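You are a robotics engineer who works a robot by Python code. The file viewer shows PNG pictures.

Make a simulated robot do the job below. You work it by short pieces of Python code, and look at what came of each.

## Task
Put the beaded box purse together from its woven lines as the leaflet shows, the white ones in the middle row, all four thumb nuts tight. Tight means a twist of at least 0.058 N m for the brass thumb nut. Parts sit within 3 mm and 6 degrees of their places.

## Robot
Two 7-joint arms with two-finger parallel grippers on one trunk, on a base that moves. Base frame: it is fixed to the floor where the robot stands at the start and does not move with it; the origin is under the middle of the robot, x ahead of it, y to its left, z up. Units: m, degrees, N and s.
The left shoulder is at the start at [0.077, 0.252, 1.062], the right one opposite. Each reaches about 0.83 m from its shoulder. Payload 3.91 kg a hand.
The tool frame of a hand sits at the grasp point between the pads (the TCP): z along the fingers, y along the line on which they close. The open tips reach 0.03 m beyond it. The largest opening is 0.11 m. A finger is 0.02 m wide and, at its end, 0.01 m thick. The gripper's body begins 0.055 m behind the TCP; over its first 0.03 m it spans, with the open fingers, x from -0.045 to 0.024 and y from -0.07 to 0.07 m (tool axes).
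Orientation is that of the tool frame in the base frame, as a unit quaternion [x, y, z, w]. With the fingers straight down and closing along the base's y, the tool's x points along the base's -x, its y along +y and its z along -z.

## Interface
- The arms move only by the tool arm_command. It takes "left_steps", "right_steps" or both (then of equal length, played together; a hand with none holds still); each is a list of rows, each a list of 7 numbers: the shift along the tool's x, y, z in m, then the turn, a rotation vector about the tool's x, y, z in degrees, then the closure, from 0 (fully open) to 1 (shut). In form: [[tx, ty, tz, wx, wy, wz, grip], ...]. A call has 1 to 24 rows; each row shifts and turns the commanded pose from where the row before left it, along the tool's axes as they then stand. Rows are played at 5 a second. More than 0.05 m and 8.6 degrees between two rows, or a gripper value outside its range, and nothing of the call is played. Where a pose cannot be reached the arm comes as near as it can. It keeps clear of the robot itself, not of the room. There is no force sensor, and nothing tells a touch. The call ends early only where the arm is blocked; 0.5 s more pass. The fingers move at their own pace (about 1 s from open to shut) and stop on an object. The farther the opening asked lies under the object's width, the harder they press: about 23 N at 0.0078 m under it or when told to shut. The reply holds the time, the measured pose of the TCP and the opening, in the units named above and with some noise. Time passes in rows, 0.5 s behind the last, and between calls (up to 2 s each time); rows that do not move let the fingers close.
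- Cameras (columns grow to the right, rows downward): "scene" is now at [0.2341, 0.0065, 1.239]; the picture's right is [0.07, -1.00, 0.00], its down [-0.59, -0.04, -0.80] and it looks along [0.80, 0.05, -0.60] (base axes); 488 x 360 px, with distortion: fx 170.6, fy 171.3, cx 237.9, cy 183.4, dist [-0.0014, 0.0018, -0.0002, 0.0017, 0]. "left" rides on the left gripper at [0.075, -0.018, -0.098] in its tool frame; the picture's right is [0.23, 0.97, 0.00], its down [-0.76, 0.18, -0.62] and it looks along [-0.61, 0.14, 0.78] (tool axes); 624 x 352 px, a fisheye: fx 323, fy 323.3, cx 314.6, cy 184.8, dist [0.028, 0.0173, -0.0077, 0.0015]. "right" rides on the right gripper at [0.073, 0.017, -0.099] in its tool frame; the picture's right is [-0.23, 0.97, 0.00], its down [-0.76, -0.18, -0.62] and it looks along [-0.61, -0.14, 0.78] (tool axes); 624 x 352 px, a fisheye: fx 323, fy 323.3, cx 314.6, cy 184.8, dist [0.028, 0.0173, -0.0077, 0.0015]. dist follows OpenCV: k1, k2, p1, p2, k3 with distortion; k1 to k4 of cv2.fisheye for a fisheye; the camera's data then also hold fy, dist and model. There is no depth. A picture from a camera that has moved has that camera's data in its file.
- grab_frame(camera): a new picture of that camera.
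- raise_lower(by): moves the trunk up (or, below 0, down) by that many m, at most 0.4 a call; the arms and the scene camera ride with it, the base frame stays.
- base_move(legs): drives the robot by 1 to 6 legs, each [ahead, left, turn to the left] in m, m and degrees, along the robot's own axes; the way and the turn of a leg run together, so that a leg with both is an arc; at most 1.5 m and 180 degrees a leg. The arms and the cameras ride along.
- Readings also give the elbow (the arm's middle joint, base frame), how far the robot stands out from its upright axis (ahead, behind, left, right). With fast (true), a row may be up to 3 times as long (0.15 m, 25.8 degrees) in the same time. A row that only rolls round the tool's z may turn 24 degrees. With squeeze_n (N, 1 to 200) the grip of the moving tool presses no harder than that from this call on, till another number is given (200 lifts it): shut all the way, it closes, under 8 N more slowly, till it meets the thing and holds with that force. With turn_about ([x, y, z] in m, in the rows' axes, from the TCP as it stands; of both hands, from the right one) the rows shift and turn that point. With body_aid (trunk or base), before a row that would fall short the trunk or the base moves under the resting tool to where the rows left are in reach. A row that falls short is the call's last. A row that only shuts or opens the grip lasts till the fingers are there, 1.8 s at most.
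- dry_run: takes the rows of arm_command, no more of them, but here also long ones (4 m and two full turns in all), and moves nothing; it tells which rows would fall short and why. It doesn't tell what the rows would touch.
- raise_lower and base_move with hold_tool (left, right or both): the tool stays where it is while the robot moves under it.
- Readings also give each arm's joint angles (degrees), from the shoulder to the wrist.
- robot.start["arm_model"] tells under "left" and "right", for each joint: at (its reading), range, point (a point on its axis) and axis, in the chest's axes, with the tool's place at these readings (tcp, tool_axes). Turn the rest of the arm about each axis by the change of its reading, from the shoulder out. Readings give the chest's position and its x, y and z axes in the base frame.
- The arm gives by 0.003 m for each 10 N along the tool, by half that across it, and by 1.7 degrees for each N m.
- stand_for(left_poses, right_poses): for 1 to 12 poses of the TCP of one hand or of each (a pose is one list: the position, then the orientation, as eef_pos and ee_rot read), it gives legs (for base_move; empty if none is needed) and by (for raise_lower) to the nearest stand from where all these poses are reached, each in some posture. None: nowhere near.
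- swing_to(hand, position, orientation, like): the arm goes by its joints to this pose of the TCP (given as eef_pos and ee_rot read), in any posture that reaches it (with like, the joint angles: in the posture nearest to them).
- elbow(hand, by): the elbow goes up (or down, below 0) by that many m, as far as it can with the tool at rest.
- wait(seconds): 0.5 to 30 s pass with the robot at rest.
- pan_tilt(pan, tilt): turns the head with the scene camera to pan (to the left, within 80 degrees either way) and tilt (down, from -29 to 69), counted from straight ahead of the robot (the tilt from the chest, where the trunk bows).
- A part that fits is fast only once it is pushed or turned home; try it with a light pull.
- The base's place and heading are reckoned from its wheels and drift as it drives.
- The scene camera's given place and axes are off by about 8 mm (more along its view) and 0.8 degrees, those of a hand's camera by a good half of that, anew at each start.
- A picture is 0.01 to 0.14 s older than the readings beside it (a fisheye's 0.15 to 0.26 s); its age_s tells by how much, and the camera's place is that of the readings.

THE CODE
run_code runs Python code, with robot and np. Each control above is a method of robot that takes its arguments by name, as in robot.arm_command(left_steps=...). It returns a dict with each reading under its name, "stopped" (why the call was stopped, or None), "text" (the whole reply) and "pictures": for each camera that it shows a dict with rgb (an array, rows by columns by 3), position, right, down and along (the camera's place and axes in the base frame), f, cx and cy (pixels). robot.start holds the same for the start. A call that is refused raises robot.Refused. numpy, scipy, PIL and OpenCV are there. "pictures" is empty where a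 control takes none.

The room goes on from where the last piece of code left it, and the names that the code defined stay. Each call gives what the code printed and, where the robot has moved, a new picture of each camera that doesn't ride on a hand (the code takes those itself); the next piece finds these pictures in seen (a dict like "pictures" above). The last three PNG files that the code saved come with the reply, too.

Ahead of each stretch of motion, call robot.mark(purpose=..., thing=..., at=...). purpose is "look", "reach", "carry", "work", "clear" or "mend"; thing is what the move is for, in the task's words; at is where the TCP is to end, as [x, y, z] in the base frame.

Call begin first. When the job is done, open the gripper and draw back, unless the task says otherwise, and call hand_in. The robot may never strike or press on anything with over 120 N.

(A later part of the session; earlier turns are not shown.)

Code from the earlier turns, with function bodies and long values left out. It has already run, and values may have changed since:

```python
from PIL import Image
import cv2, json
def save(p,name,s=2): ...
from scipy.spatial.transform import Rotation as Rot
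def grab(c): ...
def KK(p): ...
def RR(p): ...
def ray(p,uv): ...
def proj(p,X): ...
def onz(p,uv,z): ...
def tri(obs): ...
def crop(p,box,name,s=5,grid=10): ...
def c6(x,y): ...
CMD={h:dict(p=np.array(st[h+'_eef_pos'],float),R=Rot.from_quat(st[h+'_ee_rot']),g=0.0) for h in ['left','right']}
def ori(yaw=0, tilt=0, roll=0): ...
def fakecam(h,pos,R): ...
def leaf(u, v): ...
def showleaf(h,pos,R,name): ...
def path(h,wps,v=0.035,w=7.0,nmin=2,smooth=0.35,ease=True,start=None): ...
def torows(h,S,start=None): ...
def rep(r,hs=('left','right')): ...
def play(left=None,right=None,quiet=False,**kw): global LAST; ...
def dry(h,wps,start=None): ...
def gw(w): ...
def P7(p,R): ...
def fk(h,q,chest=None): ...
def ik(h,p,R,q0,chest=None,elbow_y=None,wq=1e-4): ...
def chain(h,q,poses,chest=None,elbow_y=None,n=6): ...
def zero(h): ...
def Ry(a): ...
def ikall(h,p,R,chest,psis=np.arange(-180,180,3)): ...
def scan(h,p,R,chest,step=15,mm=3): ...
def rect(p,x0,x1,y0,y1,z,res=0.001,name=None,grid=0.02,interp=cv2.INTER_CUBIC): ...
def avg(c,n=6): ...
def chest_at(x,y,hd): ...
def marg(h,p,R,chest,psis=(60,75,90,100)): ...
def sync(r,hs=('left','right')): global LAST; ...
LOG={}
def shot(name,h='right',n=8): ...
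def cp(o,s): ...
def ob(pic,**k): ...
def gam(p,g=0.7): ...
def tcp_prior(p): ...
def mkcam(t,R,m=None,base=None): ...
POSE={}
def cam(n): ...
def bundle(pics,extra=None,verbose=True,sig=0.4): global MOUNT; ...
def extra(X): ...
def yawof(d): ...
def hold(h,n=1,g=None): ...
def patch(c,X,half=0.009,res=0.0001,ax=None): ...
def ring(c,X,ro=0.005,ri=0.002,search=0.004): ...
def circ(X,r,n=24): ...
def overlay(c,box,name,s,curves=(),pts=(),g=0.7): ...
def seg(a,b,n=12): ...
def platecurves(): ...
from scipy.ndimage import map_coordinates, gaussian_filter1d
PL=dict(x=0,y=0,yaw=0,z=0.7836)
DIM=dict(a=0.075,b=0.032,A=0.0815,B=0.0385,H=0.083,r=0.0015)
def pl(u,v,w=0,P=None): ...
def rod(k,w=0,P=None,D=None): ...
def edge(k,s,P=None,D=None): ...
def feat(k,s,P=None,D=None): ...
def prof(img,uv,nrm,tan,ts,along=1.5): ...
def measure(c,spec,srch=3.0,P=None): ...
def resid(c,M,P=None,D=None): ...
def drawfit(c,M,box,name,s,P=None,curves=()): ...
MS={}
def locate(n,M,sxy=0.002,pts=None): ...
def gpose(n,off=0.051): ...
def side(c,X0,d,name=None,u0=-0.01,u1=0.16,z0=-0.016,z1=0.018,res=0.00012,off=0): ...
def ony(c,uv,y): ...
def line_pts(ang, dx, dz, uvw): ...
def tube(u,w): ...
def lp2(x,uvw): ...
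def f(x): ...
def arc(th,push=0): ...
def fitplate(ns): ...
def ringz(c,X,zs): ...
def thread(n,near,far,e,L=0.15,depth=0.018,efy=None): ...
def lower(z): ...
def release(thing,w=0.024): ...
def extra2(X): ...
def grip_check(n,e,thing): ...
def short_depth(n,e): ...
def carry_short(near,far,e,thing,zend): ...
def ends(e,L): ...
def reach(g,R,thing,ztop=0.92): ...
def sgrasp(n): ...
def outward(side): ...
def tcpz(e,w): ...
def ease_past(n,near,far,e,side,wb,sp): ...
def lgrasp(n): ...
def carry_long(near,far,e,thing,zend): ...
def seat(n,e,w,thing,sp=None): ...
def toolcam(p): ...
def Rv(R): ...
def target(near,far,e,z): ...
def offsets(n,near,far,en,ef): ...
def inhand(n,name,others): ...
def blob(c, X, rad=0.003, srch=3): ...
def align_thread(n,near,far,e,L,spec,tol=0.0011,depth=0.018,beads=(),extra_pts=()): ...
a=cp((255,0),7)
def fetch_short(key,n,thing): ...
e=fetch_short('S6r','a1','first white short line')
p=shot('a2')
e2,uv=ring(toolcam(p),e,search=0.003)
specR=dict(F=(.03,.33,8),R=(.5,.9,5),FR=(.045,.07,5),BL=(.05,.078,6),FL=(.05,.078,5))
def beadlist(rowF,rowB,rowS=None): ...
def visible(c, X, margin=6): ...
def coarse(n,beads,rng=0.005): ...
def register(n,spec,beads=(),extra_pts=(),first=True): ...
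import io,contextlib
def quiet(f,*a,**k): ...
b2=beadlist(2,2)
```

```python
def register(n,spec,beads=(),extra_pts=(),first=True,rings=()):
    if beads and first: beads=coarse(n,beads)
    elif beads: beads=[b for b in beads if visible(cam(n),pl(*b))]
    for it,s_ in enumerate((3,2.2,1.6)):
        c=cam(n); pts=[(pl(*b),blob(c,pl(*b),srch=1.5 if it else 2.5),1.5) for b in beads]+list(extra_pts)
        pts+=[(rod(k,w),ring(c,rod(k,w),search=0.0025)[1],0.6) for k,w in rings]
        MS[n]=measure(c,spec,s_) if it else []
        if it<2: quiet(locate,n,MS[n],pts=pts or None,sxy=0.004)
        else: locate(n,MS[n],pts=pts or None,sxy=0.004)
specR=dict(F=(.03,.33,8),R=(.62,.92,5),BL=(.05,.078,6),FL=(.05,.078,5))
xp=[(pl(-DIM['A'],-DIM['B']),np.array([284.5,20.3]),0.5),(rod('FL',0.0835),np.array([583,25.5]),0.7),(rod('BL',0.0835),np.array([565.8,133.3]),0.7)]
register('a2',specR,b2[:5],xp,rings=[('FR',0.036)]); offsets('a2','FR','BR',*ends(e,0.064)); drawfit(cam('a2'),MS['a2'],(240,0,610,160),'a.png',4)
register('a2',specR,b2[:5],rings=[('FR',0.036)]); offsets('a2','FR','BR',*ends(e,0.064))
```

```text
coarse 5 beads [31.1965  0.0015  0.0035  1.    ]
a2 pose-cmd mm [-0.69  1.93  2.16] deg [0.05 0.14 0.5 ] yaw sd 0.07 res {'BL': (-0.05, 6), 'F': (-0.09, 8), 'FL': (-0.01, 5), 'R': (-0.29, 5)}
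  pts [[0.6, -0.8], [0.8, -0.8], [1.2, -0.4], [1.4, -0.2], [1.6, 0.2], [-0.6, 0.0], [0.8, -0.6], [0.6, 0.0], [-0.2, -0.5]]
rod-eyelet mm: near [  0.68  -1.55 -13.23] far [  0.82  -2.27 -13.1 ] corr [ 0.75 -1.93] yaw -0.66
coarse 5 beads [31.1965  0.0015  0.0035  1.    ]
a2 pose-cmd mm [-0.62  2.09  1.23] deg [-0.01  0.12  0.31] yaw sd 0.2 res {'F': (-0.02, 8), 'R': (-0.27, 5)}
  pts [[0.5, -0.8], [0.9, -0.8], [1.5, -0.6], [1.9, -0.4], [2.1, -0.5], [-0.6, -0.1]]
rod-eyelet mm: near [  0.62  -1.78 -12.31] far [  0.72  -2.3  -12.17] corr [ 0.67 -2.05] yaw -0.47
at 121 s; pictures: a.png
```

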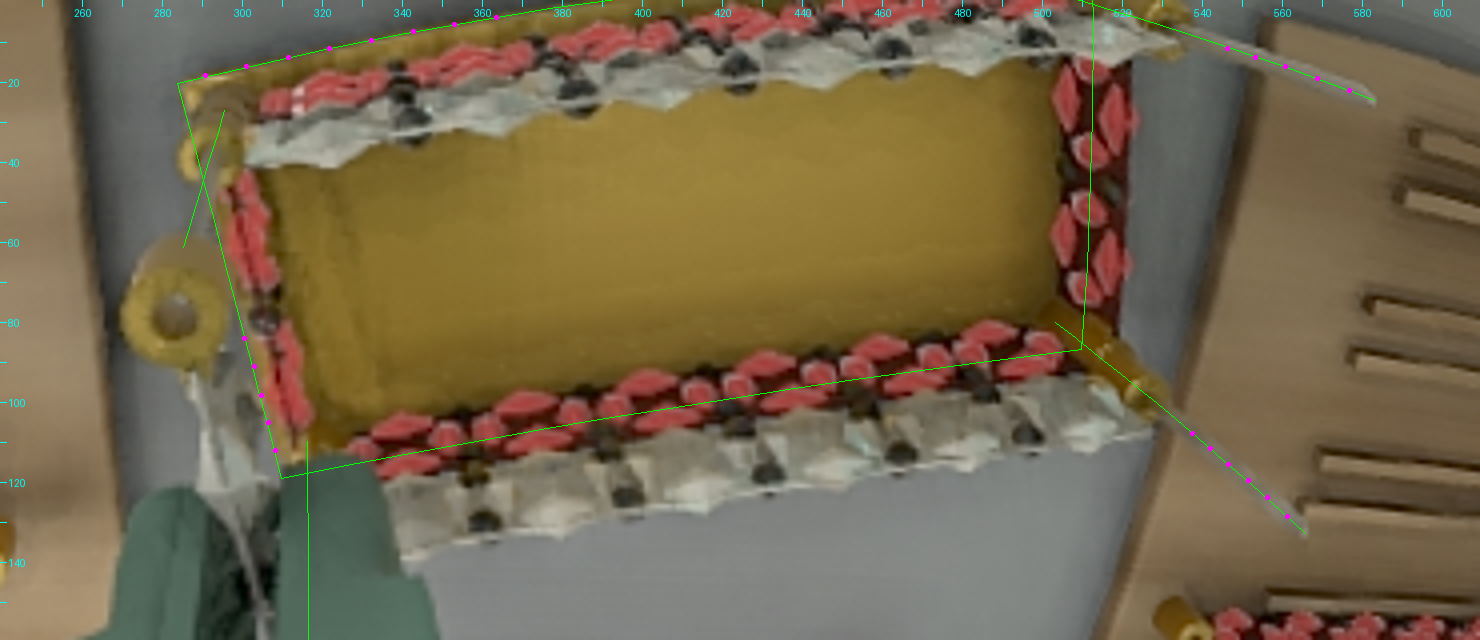

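```python
p=shot('a3'); 
g1=cv2.cvtColor(LOG['a2']['rgb'],cv2.COLOR_RGB2GRAY).astype(np.float32); g2=cv2.cvtColor(p['rgb'],cv2.COLOR_RGB2GRAY).astype(np.float32)
for box in ((330,0,430,60),(520,0,620,150),(0,50,200,200)):
    x0,y0,x1,y1=box; print(cv2.phaseCorrelate(g1[y0:y1,x0:x1].copy(),g2[y0:y1,x0:x1].copy(),cv2.createHanningWindow((x1-x0,y1-y0),cv2.CV_32F)))
print(p['position'],LOG['a2']['position'],p['age_s'],LOG['a2']['age_s'])
register('a3',specR,b2[:5],rings=[('FR',0.036)]); offsets('a3','FR','BR',*ends(e,0.064))
```

```text
((0.014351973122366246, 0.008628646832768538), 0.9988928442796071)
((-0.01245899659480898, 0.003964635497467839), 1.0049073725382487)
((0.0006473382054821286, 5.564164801796778e-05), 1.0029669171651205)
[ 0.5248 -0.0804  1.0055] [ 0.5248 -0.0804  1.0055] 0.177 0.177
coarse 5 beads [30.8608  0.0015  0.0035  1.    ]
a3 pose-cmd mm [-0.65  2.08  1.21] deg [-0.01  0.12  0.28] yaw sd 0.2 res {'F': (-0.04, 8), 'R': (-0.19, 5)}
  pts [[0.5, -0.7], [0.9, -0.8], [1.5, -0.6], [1.9, -0.5], [2.0, -0.5], [-0.6, -0.2]]
rod-eyelet mm: near [  0.66  -1.8  -12.28] far [  0.75  -2.28 -12.15] corr [ 0.71 -2.05] yaw -0.44
at 121 s; pictures: none, as the robot has not moved
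```

```python
def align_thread(n,near,far,e,L,spec,tol=0.0011,depth=0.018,beads=(),extra_pts=(),rings=()):
    en,ef=ends(e,L)
    for it in range(3):
        register(n,spec,beads,extra_pts if it==0 else (),it==0,rings)
        dt,Rz=offsets(n,near,far,en,ef); err=np.linalg.norm(dt)+Rz.magnitude()*L/2
        assert err<0.005
        if err<tol*(1+0.3*it) or it==2: break
        c0=CMD['right']['p']+dt; gap=(POSE[n][0]+Rv(POSE[n][1]).apply(en))[2]-PL['z']-DIM['H']; c0[2]-=max(0,gap-0.005)
        play(right=path('right',[(c0,Rz*CMD['right']['R'],None)],v=0.006),quiet=True)
        prev=n; n=n+'+'; shot(n); POSE[n]=(POSE[prev][0]+c0-LOG[prev]['cmd']['p'],Rz*POSE[prev][1])
    c0=CMD['right']['p']+dt; R=Rz*CMD['right']['R']; zt=PL['z']+DIM['H']+en[2]-depth
    r=play(right=path('right',[(c0+[0,0,-0.002],R,None),([c0[0],c0[1],zt],R,None)],v=0.006,smooth=0.1))
    p=shot(n+'t'); e2,uv=ring(toolcam(p),e,search=0.003); print('eyelet moved in hand mm',np.round((e2-e)*1e3,1))
    p['moved']=np.linalg.norm(e2-e); p['dz']=(tcp_prior(p)[0][2]-zt)*1.5
    return p
p=align_thread('a2','FR','BR',e,0.064,specR,beads=b2[:5],extra_pts=xp,rings=[('FR',0.036)])
crop(gam(p),(240,0,380,160),'a.png',5); print(p['moved'],p['dz'])
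assert p['moved']<0.0008 and p['dz']<0.003
c0=CMD['right']['p']+0.0010*outward('R'); c0[2]=tcpz(e,0.024+0.028)
r=play(right=path('right',[(c0,None,None)],v=0.012))
p=shot('a4'); crop(gam(p,0.6),(240,10,380,170),'b.png',6)
```

```text
coarse 5 beads [31.1965  0.0015  0.0035  1.    ]
a2 pose-cmd mm [-0.69  1.93  2.16] deg [0.05 0.14 0.5 ] yaw sd 0.07 res {'BL': (-0.05, 6), 'F': (-0.09, 8), 'FL': (-0.01, 5), 'R': (-0.29, 5)}
  pts [[0.6, -0.8], [0.8, -0.8], [1.2, -0.4], [1.4, -0.2], [1.6, 0.2], [-0.6, 0.0], [0.8, -0.6], [0.6, 0.0], [-0.2, -0.5]]
rod-eyelet mm: near [  0.68  -1.55 -13.23] far [  0.82  -2.27 -13.1 ] corr [ 0.75 -1.93] yaw -0.66
a2+ pose-cmd mm [-0.85  0.79  0.11] deg [0.12 0.06 0.68] yaw sd 0.08 res {'BL': (-0.11, 6), 'F': (-0.1, 8), 'FL': (0.22, 5), 'R': (0.23, 5)}
  pts [[0.6, -1.0], [0.1, -0.9], [0.0, -0.5], [-0.2, -0.6], [-0.7, -0.4], [0.3, -0.6]]
rod-eyelet mm: near [ 0.1   1.22 -2.9 ] far [ 0.14  1.02 -2.86] corr [0.12 1.11] yaw -0.18
right pos [ 0.5998 -0.086   0.8778] err mm [-0.8  0.4  1.6] deg [ 0.09  0.35 -0.09] w 0.0062 q [132.5, 40.1, -101.0, 119.4, 95.0, -82.4, 78.8]
t 123.7 stopped None chest [0.2014, -0.0027, 1.0728]
eyelet moved in hand mm [-0.1 -0.2  0. ]
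0.00022360679774998022 0.002142902686622594
right pos [ 0.6011 -0.088   0.8636] err mm [ 0.4 -0.6  0.4] deg [-0.12  0.1  -0.09] w 0.0062 q [130.9, 40.2, -101.8, 119.5, 93.0, -81.4, 79.0]
t 124.6 stopped None chest [0.2014, -0.0024, 1.0728]
at 125 s; pictures: scene, a.png, b.png
```

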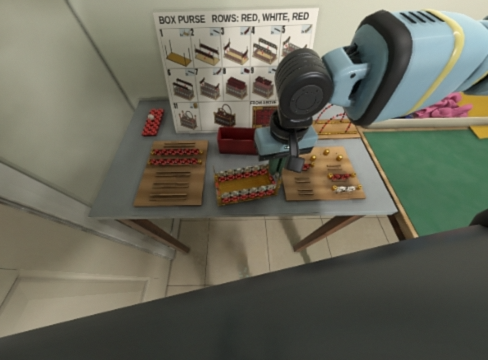

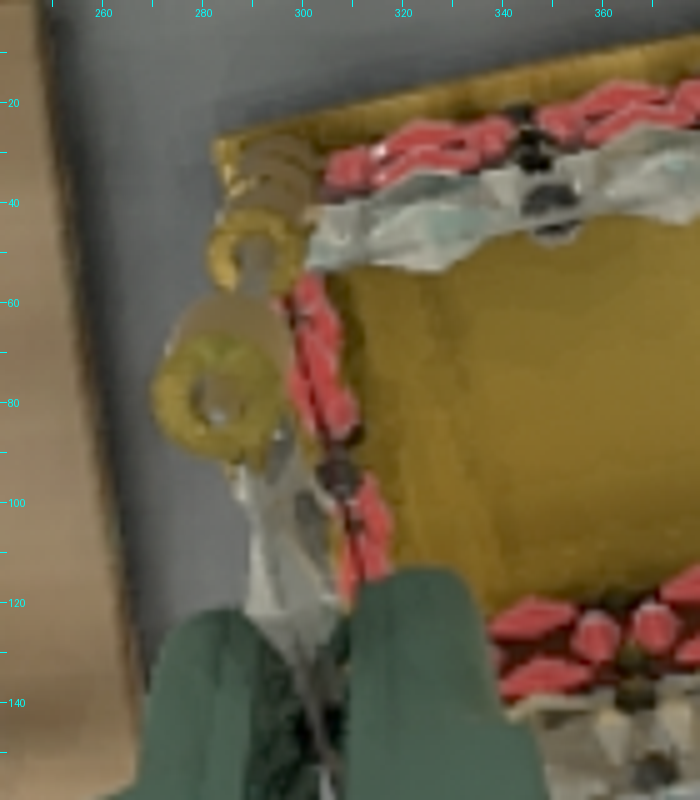

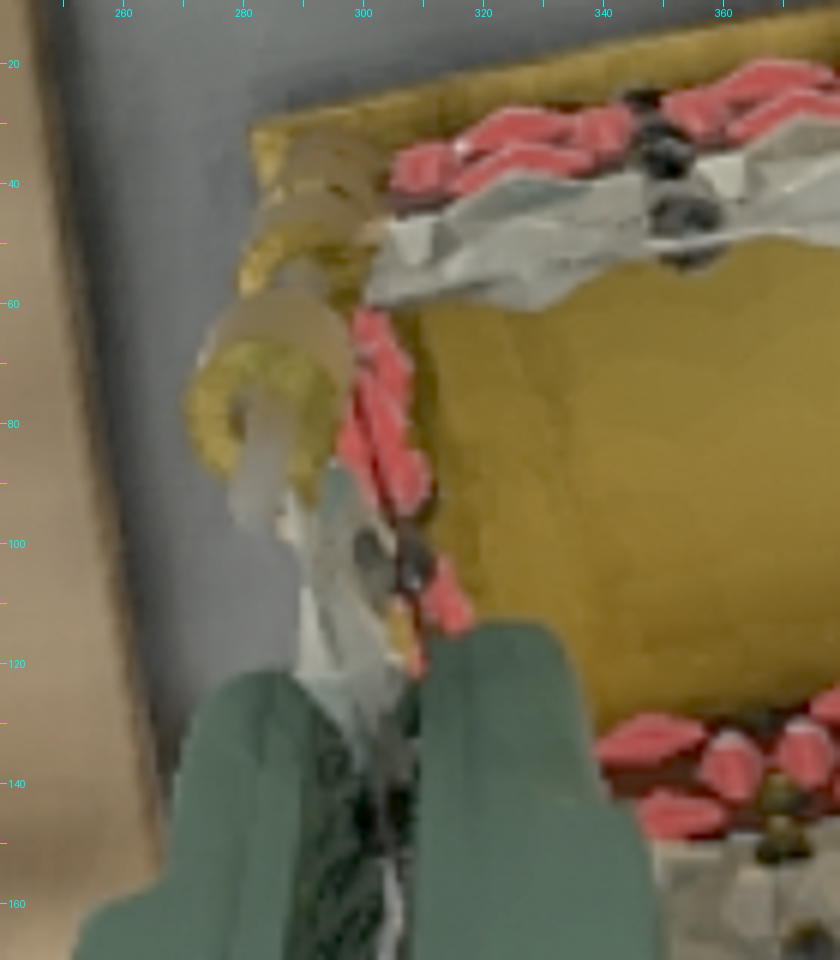

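```python
def ease_seat(n,near,far,e,side,wb,sp,beads,thing):
    register(n,sp,beads); dt,Rz=offsets(n,near,far,*ends(e,0.064)); o=outward(side)
    assert np.linalg.norm(dt)<0.002
    al=dt-(dt@o)*o; al=al*min(1,0.0008/max(1e-9,np.linalg.norm(al)))
    ang=np.clip(Rz.as_rotvec(degrees=True)[2],-0.5,0.5)
    c0=CMD['right']['p']+al+max(0.0002,min(0.001,dt@o+0.0008))*o; R=Rot.from_euler('z',ang,degrees=True)*CMD['right']['R']
    zo=0.5*(POSE[n][0][2]-CMD['right']['p'][2]); c1=c0.copy(); c0[2]=tcpz(e,wb+0.0265)-zo; c1[2]=tcpz(e,wb+0.0195)-zo
    r=play(right=path('right',[(c0,R,None),(c1,R,None)],v=0.003,smooth=0.1))
    p=shot(n+'p'); e2,uv=ring(toolcam(p),e,search=0.003); dz=(tcp_prior(p)[0][2]-c1[2])*1.5-zo
    print('z err mm',round(dz*1e3,1),'eyelet moved',np.round((e2-e)*1e3,1))
    if not(dz<0.0026 and np.linalg.norm(e2-e)<0.0008): print('HELD UP'); return False
    z=tcpz(e,wb+0.0126)-zo; lower(z); p=shot(n+'s'); dz=(tcp_prior(p)[0][2]-z)*1.5-zo; print('seat dz',round(dz*1e3,1))
    if dz>0.0035: print('NOT SEATED'); return False
    release(thing); shot(n+'r'); return True
spRs=dict(F=(.03,.33,8),R=(.62,.8,4),BL=(.05,.07,5))
ok=ease_seat('a4','FR','BR',e,'R',0.024,spRs,b2[:5],'first white short line')
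save(gam(LOG['a4r' if ok else 'a4p']),'a.png')
```

```text
coarse 5 beads [33.0186  0.0005  0.0035  1.    ]
a4 pose-cmd mm [-0.74  2.54  0.6 ] deg [0.01 0.12 0.76] yaw sd 0.09 res {'BL': (-0.01, 5), 'F': (-0.0, 8), 'R': (-0.55, 2)}
  pts [[-0.5, -0.3], [0.2, -0.5], [0.9, -0.8], [1.0, -0.7], [1.3, -0.7]]
rod-eyelet mm: near [-0.27 -0.67 30.33] far [-0.25 -0.76 30.46] corr [-0.26 -0.72] yaw -0.08
right pos [ 0.5994 -0.0886  0.8563] err mm [-1.1 -0.1  1.9] deg [-0.12  0.1  -0.12] w 0.0062 q [131.8, 40.2, -103.6, 119.8, 92.8, -79.8, 79.1]
t 125.9 stopped None chest [0.202, -0.0013, 1.0719]
z err mm 1.3 eyelet moved [0.1 0.  0. ]
right pos [ 0.6    -0.0887  0.8483] err mm [-0.5 -0.2  0.8] deg [-0.12  0.1  -0.01] w 0.0062 q [130.9, 40.0, -104.0, 119.6, 91.7, -79.4, 79.2]
t 126.6 stopped None chest [0.202, -0.0016, 1.0719]
seat dz 0.7
at 127 s; pictures: scene, a.png
```

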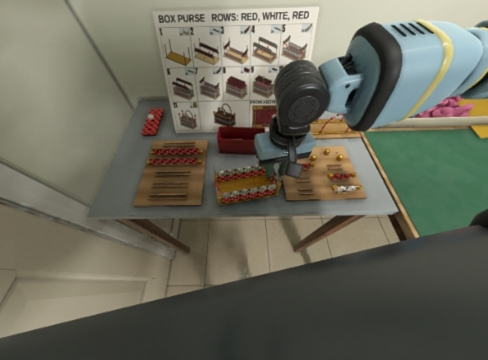

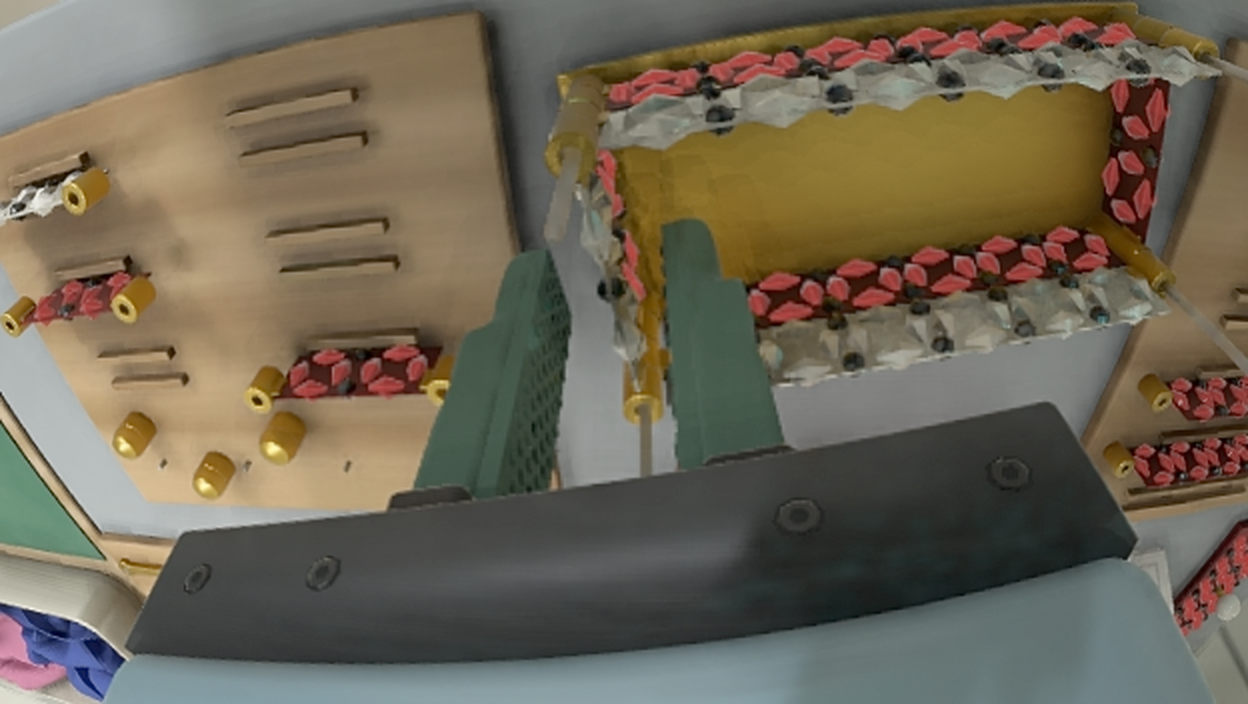

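```python
def rebase(n,k=1.0):
    t0,R0_=tcp_prior(LOG[n]); t,R=POSE[n]; dy=(R0_*R.inv()).as_rotvec(degrees=True)[2]; Rz=Rot.from_euler('z',dy,degrees=True)
    c=t0+Rz.apply(pl(0,0)-t); PL.update(x=PL['x']+k*(c[0]-PL['x']),y=PL['y']+k*(c[1]-PL['y']),yaw=PL['yaw']+k*dy); print('plate',{a:round(float(b),4) for a,b in PL.items()})
register('a4r',dict(F=(.03,.6,8),BL=(.05,.065,5),BR=(.055,.07,4)),b2[:5]); rebase('a4r')
e=fetch_short('S4r','b1','second white short line')
carry_short('FL','BL',e,'second white short line',0.848)
p=shot('b2'); e2,uv=ring(toolcam(p),e,search=0.003); print(e,e2)
specL=dict(F=(.35,.95,10),L=(.1,.85,6),FR=(.058,.078,5),BR=(.058,.078,5))
register('b2',specL,b2[:5],rings=[('FL',0.036)]); offsets('b2','FL','BL',*ends(e,0.064)); drawfit(cam('b2'),MS['b2'],(30,0,350,235),'a.png',4)
```

```text
coarse 5 beads [35.0786  0.0005  0.0035  1.    ]
a4r pose-cmd mm [-0.8   2.5   1.23] deg [ 0.   -0.02  1.12] yaw sd 0.08 res {'BL': (0.01, 5), 'BR': (-0.1, 4), 'F': (-0.13, 8)}
  pts [[1.8, -1.0], [1.4, -0.8], [0.8, -1.0], [0.5, -0.6], [-0.1, -0.4]]
plate {'x': 0.5863, 'y': -0.0144, 'yaw': 99.065, 'z': 0.7836}
right pos [ 0.5605 -0.2695  0.825 ] err mm [-1.4  0.1  1. ] deg [0.   0.   0.13] w 0.0242 q [127.9, 76.2, -105.9, 134.6, 83.5, -81.7, -21.1]
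t 130.8 stopped None chest [0.2018, -0.0016, 1.0724]
arrival [ 0.0354 -0.0005  0.0155]
open: eyelet in hand [ 0.0354 -0.0005  0.0155]
width 0.0064
right pos [ 0.5612 -0.2696  0.8423] err mm [-0.7 -0.   0.3] deg [ 0.16 -0.    0.13] w 0.0064 q [129.5, 76.6, -103.9, 134.9, 86.3, -83.9, -21.5]
t 133.2 stopped None chest [0.2019, -0.0016, 1.0724]
shut [0.0346 0.0002 0.0155] lifted [0.0348 0.0002 0.0155] shift px [-0.1456 -0.4945] iou 0.0
depth 0.016799999999999947 [ 0.0354 -0.0005  0.0155] [-0.0279 -0.0005  0.0155]
right pos [0.5773 0.0595 0.9073] err mm [ 0.3 -0.5  1.6] deg [-0.24  0.1   0.22] w 0.0064 q [134.8, 14.5, -97.8, 103.7, 101.1, -82.8, 88.2]
t 137.0 stopped None chest [0.2015, -0.0031, 1.0733]
[0.0346 0.0001 0.0161] [0.0357 0.0003 0.0161]
coarse 5 beads [33.0942  0.0015 -0.0005  0.    ]
b2 pose-cmd mm [0.22 0.14 1.  ] deg [-0.19  0.16  0.13] yaw sd 0.08 res {'BR': (-0.09, 4), 'F': (-0.04, 10), 'FR': (-0.11, 5), 'L': (-0.34, 6)}
  pts [[-0.9, 0.3], [-0.6, 0.2], [-0.3, -0.4], [-0.2, -0.2], [0.4, -0.6], [1.1, -0.5]]
rod-eyelet mm: near [ -0.14  -0.05 -12.11] far [ -0.14  -0.06 -11.91] corr [-0.14 -0.06] yaw -0.01
at 137 s; pictures: scene, a.png
```

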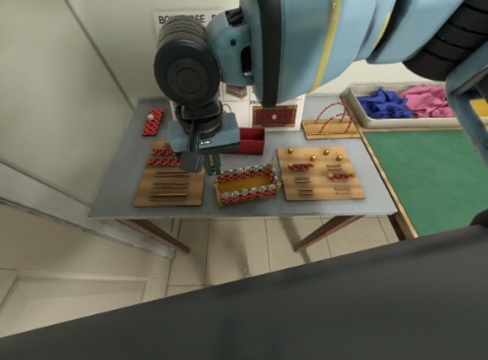

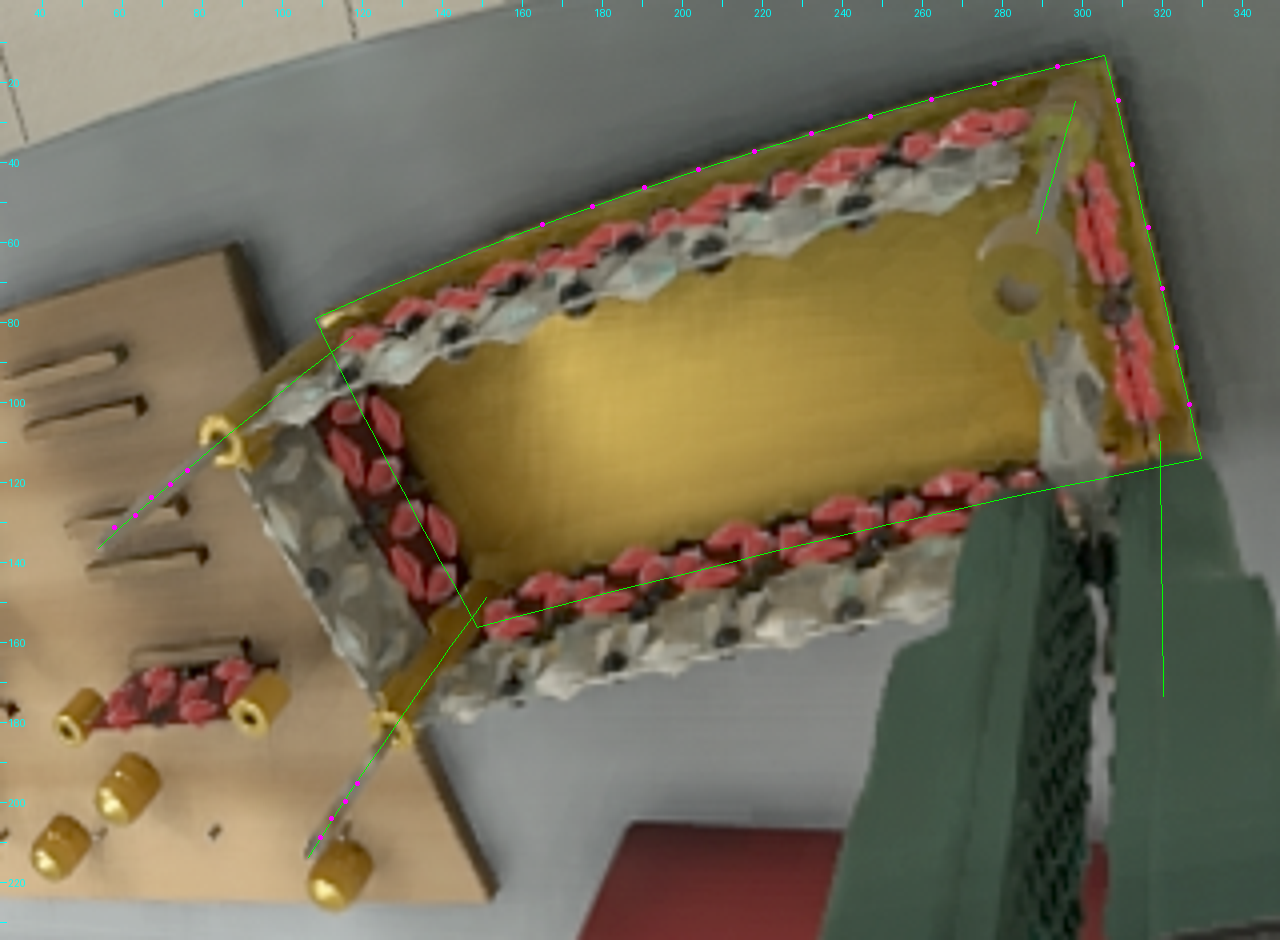

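```python
ims=[overlay(toolcam(LOG[n]),(260,50,320,160),'a.png',8,[circ(e,.0051),circ(e,.0021)],g=0.6) for n in ('b1b','b1c','b2')]
W=Image.new('RGB',(ims[0].width*3,ims[0].height))
for k,i in enumerate(ims): W.paste(i,(k*i.width,0))
W.save('a.png')
```

```text
at 137 s; pictures: a.png
```

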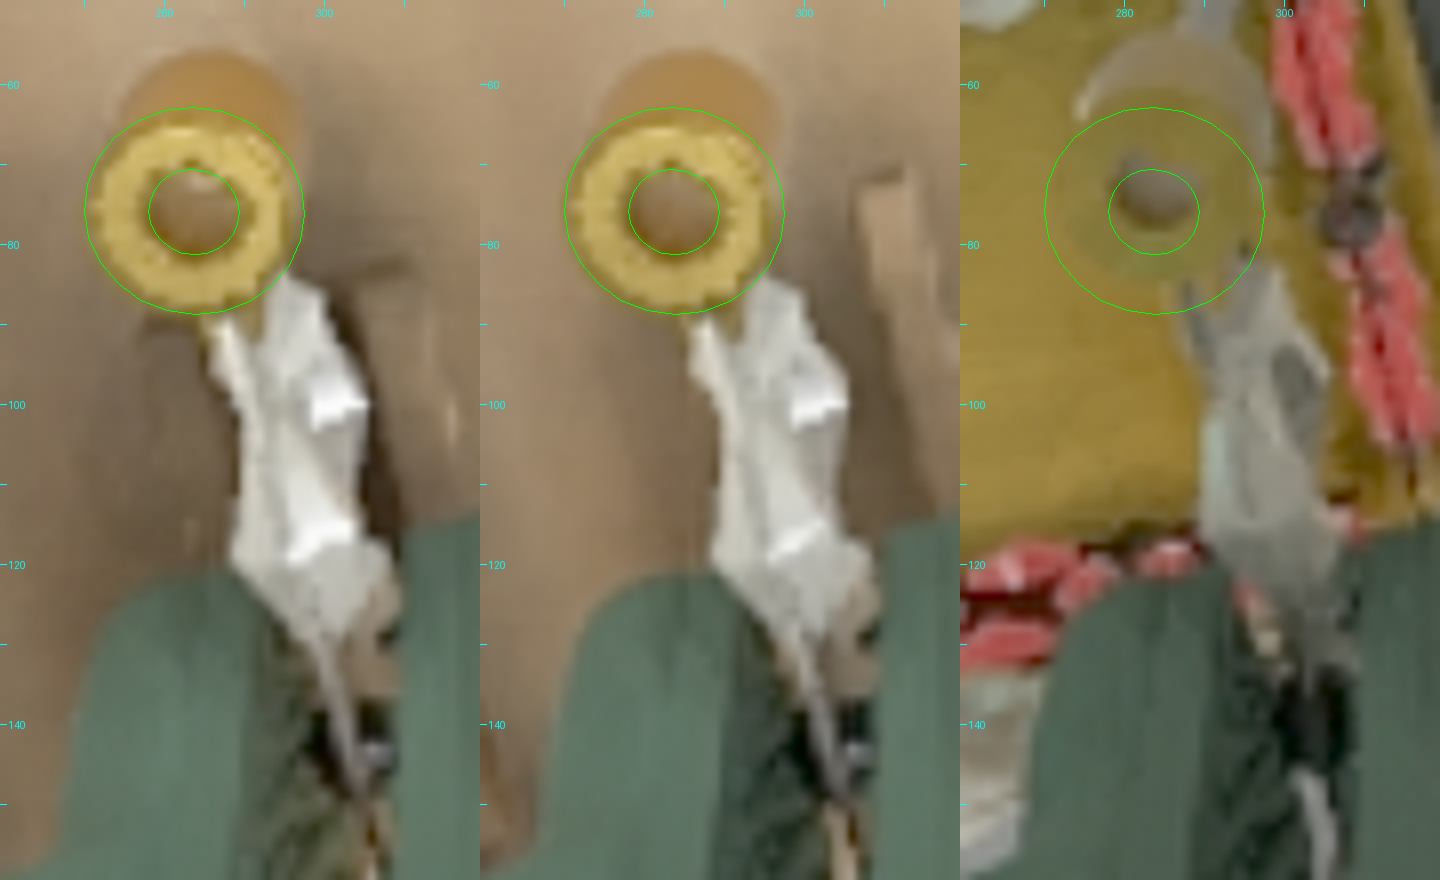

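```python
e=onz(toolcam(LOG['b2']),(283.9,73.0),0.0172)[0]; print(e)
specL2=dict(specL,FL=(.045,.065,4))
p=align_thread('b2','FL','BL',e,0.064,specL2,beads=b2[:5])
crop(gam(p,0.6),(240,0,380,160),'a.png',5); print(p['moved'],p['dz'])
assert p['moved']<0.0008 and p['dz']<0.003
c0=CMD['right']['p']+0.0010*outward('L'); c0[2]=tcpz(e,0.024+0.029)
r=play(right=path('right',[(c0,None,None)],v=0.012))
p=shot('b4'); crop(gam(p,0.6),(240,10,380,170),'b.png',6)
```

```text
[0.0354 0.0003 0.0172]
coarse 5 beads [33.0942  0.0015 -0.0005  0.    ]
b2 pose-cmd mm [0.36 0.14 1.1 ] deg [-0.2   0.2   0.08] yaw sd 0.06 res {'BR': (-0.05, 4), 'F': (0.01, 10), 'FL': (0.1, 4), 'FR': (-0.15, 5), 'L': (-0.3, 6)}
  pts [[-0.9, 0.4], [-0.5, 0.2], [-0.2, -0.3], [-0.1, -0.3], [0.3, -0.7]]
rod-eyelet mm: near [  0.58  -0.12 -11.19] far [  0.53   0.19 -10.94] corr [0.55 0.05] yaw 0.28
right pos [0.5765 0.0611 0.8789] err mm [-1.1  1.   1.1] deg [-0.24  0.1  -0.06] w 0.0064 q [133.0, 14.0, -100.6, 104.0, 98.7, -79.9, 88.7]
t 138.8 stopped None chest [0.2015, -0.003, 1.0733]
eyelet moved in hand mm [1.9 1.1 0. ]
0.002195449840010014 0.001305331571621715
Traceback (most recent call last):
  File "code85", line 6, in <module>
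    assert p['moved']<0.0008 and p['dz']<0.003
           ^^^^^^^^^^^^^^^^^^^^^^^^^^^^^^^^^^^
AssertionError
at 139 s; pictures: scene, a.png
```

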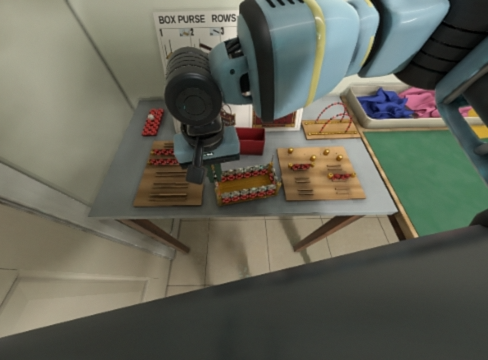

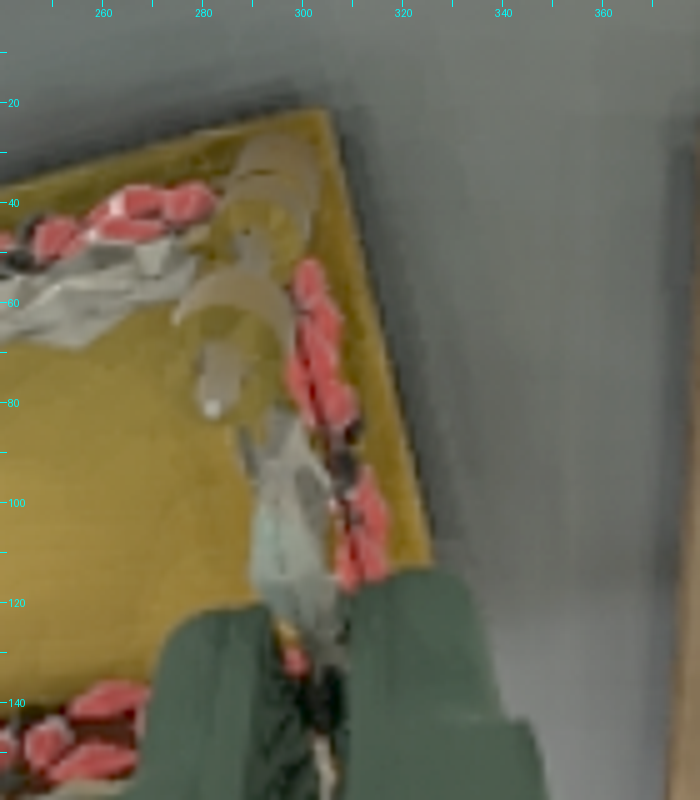

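```python
def ease_seat(n,near,far,e,side,wb,sp,beads,thing):
    register(n,sp,beads); dt,Rz=offsets(n,near,far,*ends(e,0.064)); o=outward(side)
    assert np.linalg.norm(dt)<0.002
    al=dt-(dt@o)*o; al=al*min(1,0.0008/max(1e-9,np.linalg.norm(al)))
    ang=np.clip(Rz.as_rotvec(degrees=True)[2],-0.5,0.5)
    c0=CMD['right']['p']+al+max(0.0002,min(0.001,dt@o+0.0008))*o; R=Rot.from_euler('z',ang,degrees=True)*CMD['right']['R']
    zo=0.5*(POSE[n][0][2]-CMD['right']['p'][2]); c1=c0.copy(); c0[2]=tcpz(e,wb+0.0265)-zo; c1[2]=tcpz(e,wb+0.0195)-zo
    r=play(right=path('right',[(c0,R,None),(c1,R,None)],v=0.003,smooth=0.1))
    p=shot(n+'p'); dz=(tcp_prior(p)[0][2]-c1[2])*1.5-zo; print('z err mm',round(dz*1e3,1))
    if dz>0.0026: print('HELD UP'); return False
    z=tcpz(e,wb+0.0126)-zo; lower(z); p=shot(n+'s'); dz=(tcp_prior(p)[0][2]-z)*1.5-zo; print('seat dz',round(dz*1e3,1))
    if dz>0.0035: print('NOT SEATED'); return False
    release(thing); shot(n+'r'); return True
c0=CMD['right']['p']+0.0008*outward('L'); c0[2]=tcpz(e,0.024+0.029)
r=play(right=path('right',[(c0,None,None)],v=0.012))
p=shot('b4')
spLs=dict(F=(.4,.95,10),L=(.1,.7,6),FR=(.058,.075,4),BR=(.058,.07,3))
ok=ease_seat('b4','FL','BL',e,'L',0.024,spLs,b2[:5],'second white short line')
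save(gam(LOG['b4r' if ok else 'b4p']),'a.png')
```

```text
right pos [0.577  0.0607 0.8675] err mm [-0.5 -0.2  1.7] deg [-0.24  0.1  -0.06] w 0.0064 q [131.9, 13.8, -101.4, 103.9, 97.3, -79.1, 89.0]
t 139.8 stopped None chest [0.2015, -0.0031, 1.0733]
coarse 5 beads [35.7156  0.0015 -0.0005  0.    ]
b4 pose-cmd mm [-0.36 -0.3   1.28] deg [-0.16  0.02 -0.33] yaw sd 0.08 res {'BR': (0.13, 3), 'F': (-0.04, 10), 'FR': (-0.17, 3), 'L': (-0.16, 6)}
  pts [[0.0, 0.4], [0.0, 0.2], [-0.0, -0.4], [0.2, -0.4], [0.2, -0.2]]
rod-eyelet mm: near [ 0.8  -0.62 28.69] far [ 0.73 -0.17 28.74] corr [ 0.76 -0.37] yaw 0.41
right pos [0.5762 0.0619 0.862 ] err mm [-1.9  0.6  6.3] deg [ 0.04 -0.46 -0.11] w 0.0064 q [131.4, 13.8, -101.8, 104.3, 96.0, -78.6, 89.2]
t 141.0 stopped None chest [0.2024, -0.0025, 1.0737]
z err mm 5.0
HELD UP
at 141 s; pictures: scene, a.png
```

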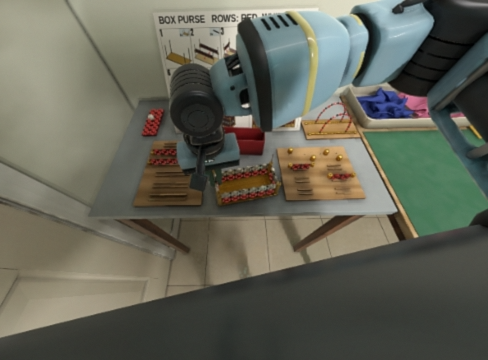

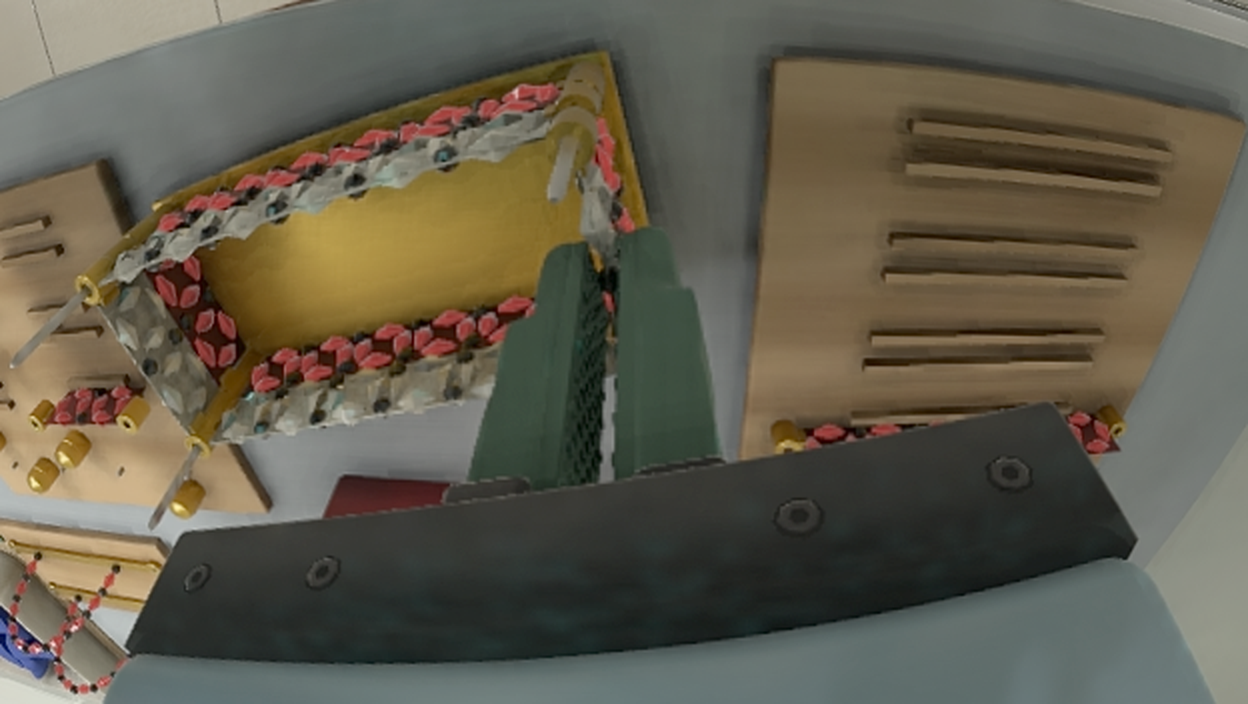

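```python
register('b4p',spLs,b2[:5]); offsets('b4p','FL','BL',*ends(e,0.064))
ims=[overlay(toolcam(LOG[n]),(260,30,330,165),'a.png',7,[circ(e,.0051),circ(e,.0021)],g=0.6) for n in ('b4','b4p')]
W=Image.new('RGB',(ims[0].width*2,ims[0].height))
for k,i in enumerate(ims): W.paste(i,(k*i.width,0))
W.save('a.png'); Sc=avg('scene',3); crop(gam(Sc),(185,135,295,215),'b.png',9)
```

```text
coarse 5 beads [34.239  0.002 -0.003  0.   ]
b4p pose-cmd mm [-0.65 -1.19  4.81] deg [-0.03 -0.37 -0.38] yaw sd 0.08 res {'BR': (0.01, 3), 'F': (-0.14, 10), 'FR': (-0.18, 4), 'L': (0.13, 6)}
  pts [[-1.0, 1.1], [-0.6, 0.7], [-0.5, 0.1], [-0.4, -0.1], [-0.3, -0.1]]
rod-eyelet mm: near [ 0.22  0.   35.56] far [ 0.22  0.07 35.15] corr [0.22 0.04] yaw 0.06
scene pos sd mm [0. 0. 0.] img sd 0.5382779193837134
at 141 s; pictures: a.png, b.png
```

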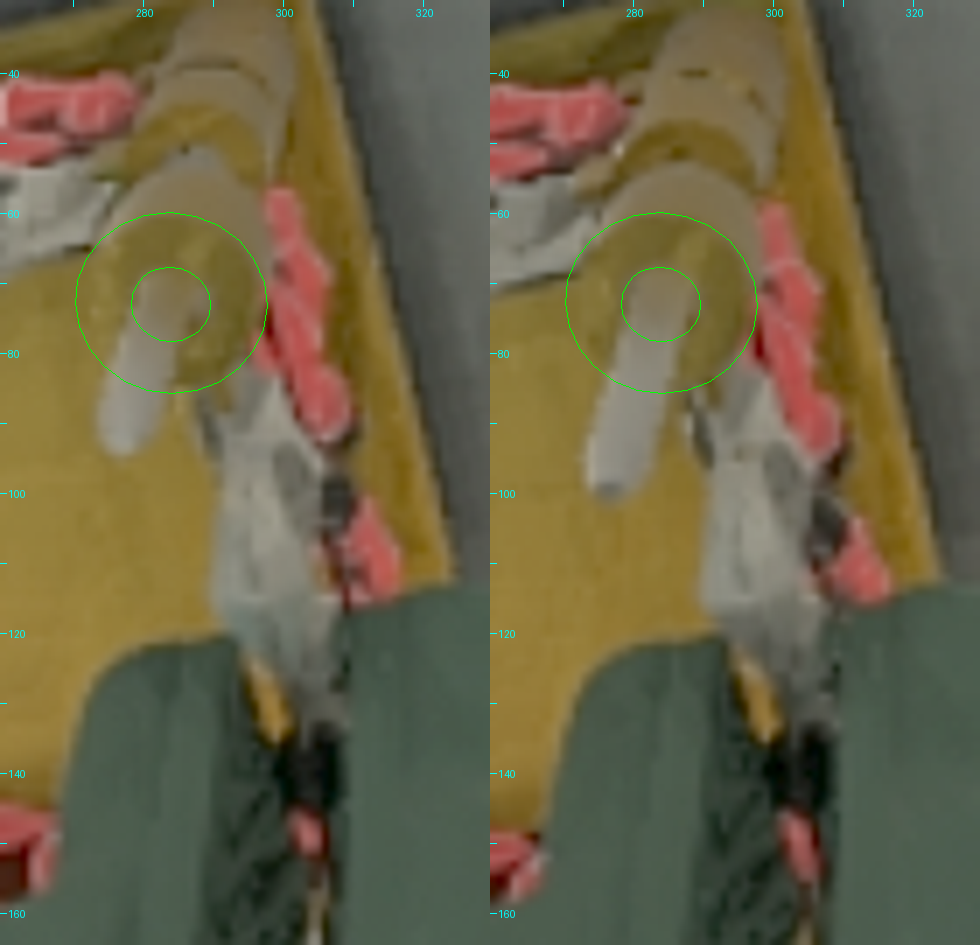

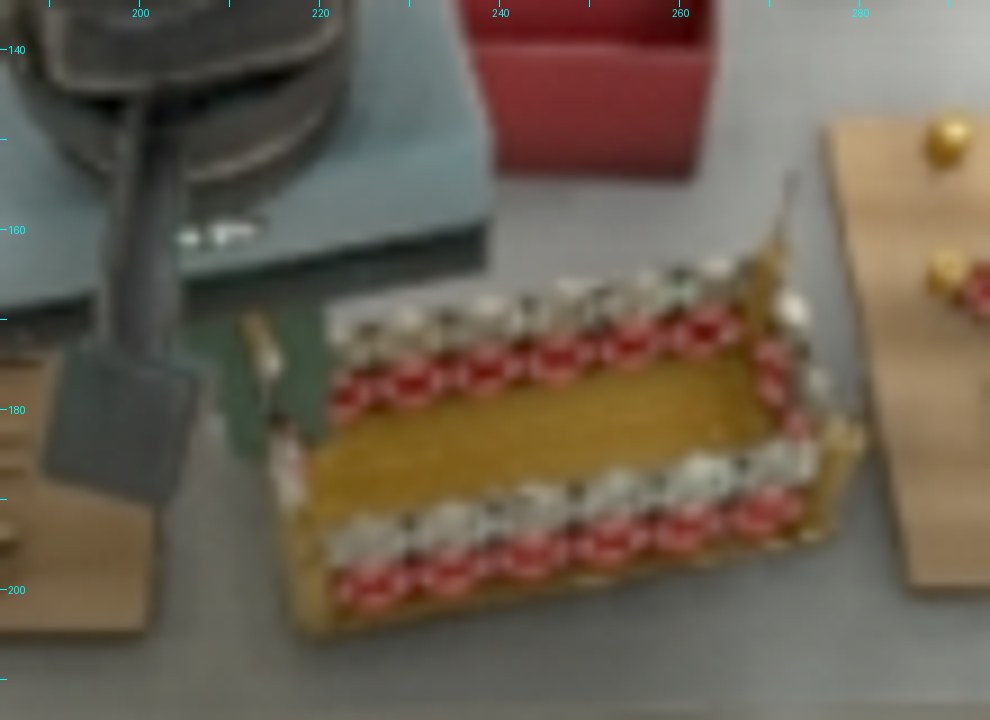

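```python
c0=CMD['right']['p'].copy(); o=outward('L'); R=Rot.from_euler('z',0.4,degrees=True)*CMD['right']['R']
robot.mark(purpose='mend',thing='second white short line, caught on the corner',at=[c0[0],c0[1],0.849])
w0=c0+[-0.0005,0,0.0075]; w1=w0+0.0013*o+[0,0,-0.001]; w2=w0+0.0024*o+[0,0,-0.007]
r=play(right=path('right',[(w0,None,None)],v=0.005)+path('right',[(w1,R,None),(w2,R,None)],v=0.002,smooth=0.1,start=dict(p=w0,R=CMD['right']['R'],g=1.0)))
p=shot('b5'); dz=(tcp_prior(p)[0][2]-w2[2])*1.5; print(dz)
if dz<0.003:
    z=tcpz(e,0.024+0.0126)-0.0006; lower(z); p=shot('b5s'); dz=(tcp_prior(p)[0][2]-z)*1.5; print('seat',dz)
save(gam(p),'a.png')
```

```text
right pos [0.5749 0.0627 0.8604] err mm [-2.3 -1.   4.2] deg [-0.19 -0.48 -0.17] w 0.0064 q [131.2, 13.2, -101.7, 103.8, 96.0, -79.1, 88.9]
t 143.3 stopped None chest [0.2023, -0.0028, 1.0737]
0.00469733225066421
at 143 s; pictures: scene, a.png
```

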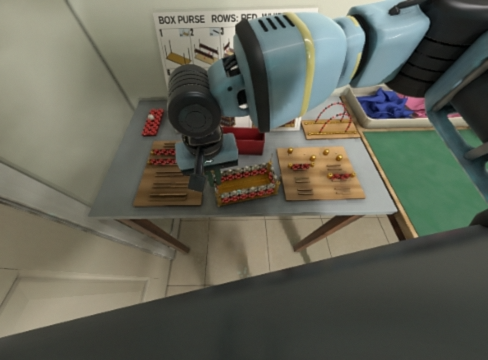

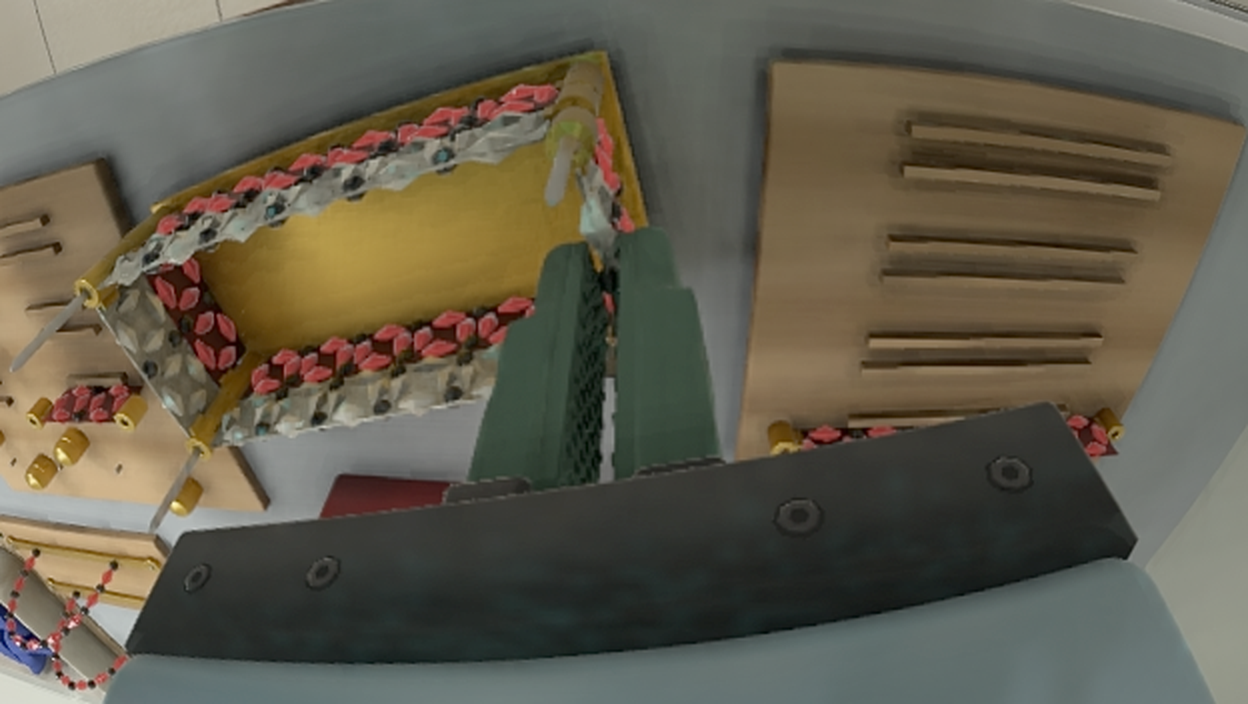

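```python
c0=CMD['right']['p'].copy(); R0_=CMD['right']['R']; yw0=yawof(R0_.apply([-1,0,0])); piv=np.array([0.003,0,0.041]); Pw=c0+R0_.apply(piv); ax=pl(0,1)-pl(0,0)
def wg(a,dx,dz): R=ori(yw0,a); return (Pw-R.apply(piv)+dx*ax+[0,0,dz],R,None)
r=play(right=path('right',[wg(0.5,0.0008,0.002),wg(1.6,0.0028,0.0018)],v=0.002,w=0.8,smooth=0.05))
p=shot('b6'); print(tcp_prior(p)[0][2]*1.5-0.5*CMD['right']['p'][2])
r=play(right=path('right',[wg(1.6,-0.0012,0.001)],v=0.0018,w=0.8,smooth=0.05))
p=shot('b7'); print(tcp_prior(p)[0][2]*1.5-0.5*CMD['right']['p'][2])
ims=[overlay(toolcam(LOG[n]),(260,30,330,165),'a.png',6,[circ(e,.0051),circ(e,.0021)],g=0.6) for n in ('b5','b6','b7')]
W=Image.new('RGB',(ims[0].width*3,ims[0].height))
for k,i in enumerate(ims): W.paste(i,(k*i.width,0))
W.save('a.png')
```

```text
right pos [0.5772 0.0635 0.8602] err mm [-1.7 -0.4  2.2] deg [-0.05  0.22  0.06] w 0.0064 q [131.3, 13.4, -101.8, 104.5, 94.8, -78.5, 89.6]
t 144.5 stopped None chest [0.2027, -0.0026, 1.0736]
0.860007404579822
right pos [0.5762 0.0645 0.8597] err mm [1.3 1.2 2.5] deg [ 0.11 -0.23 -0.17] w 0.0064 q [131.4, 13.4, -101.8, 105.1, 94.3, -78.4, 90.4]
t 145.6 stopped None chest [0.2027, -0.0021, 1.0726]
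0.8600860349998938
at 146 s; pictures: scene, a.png
```

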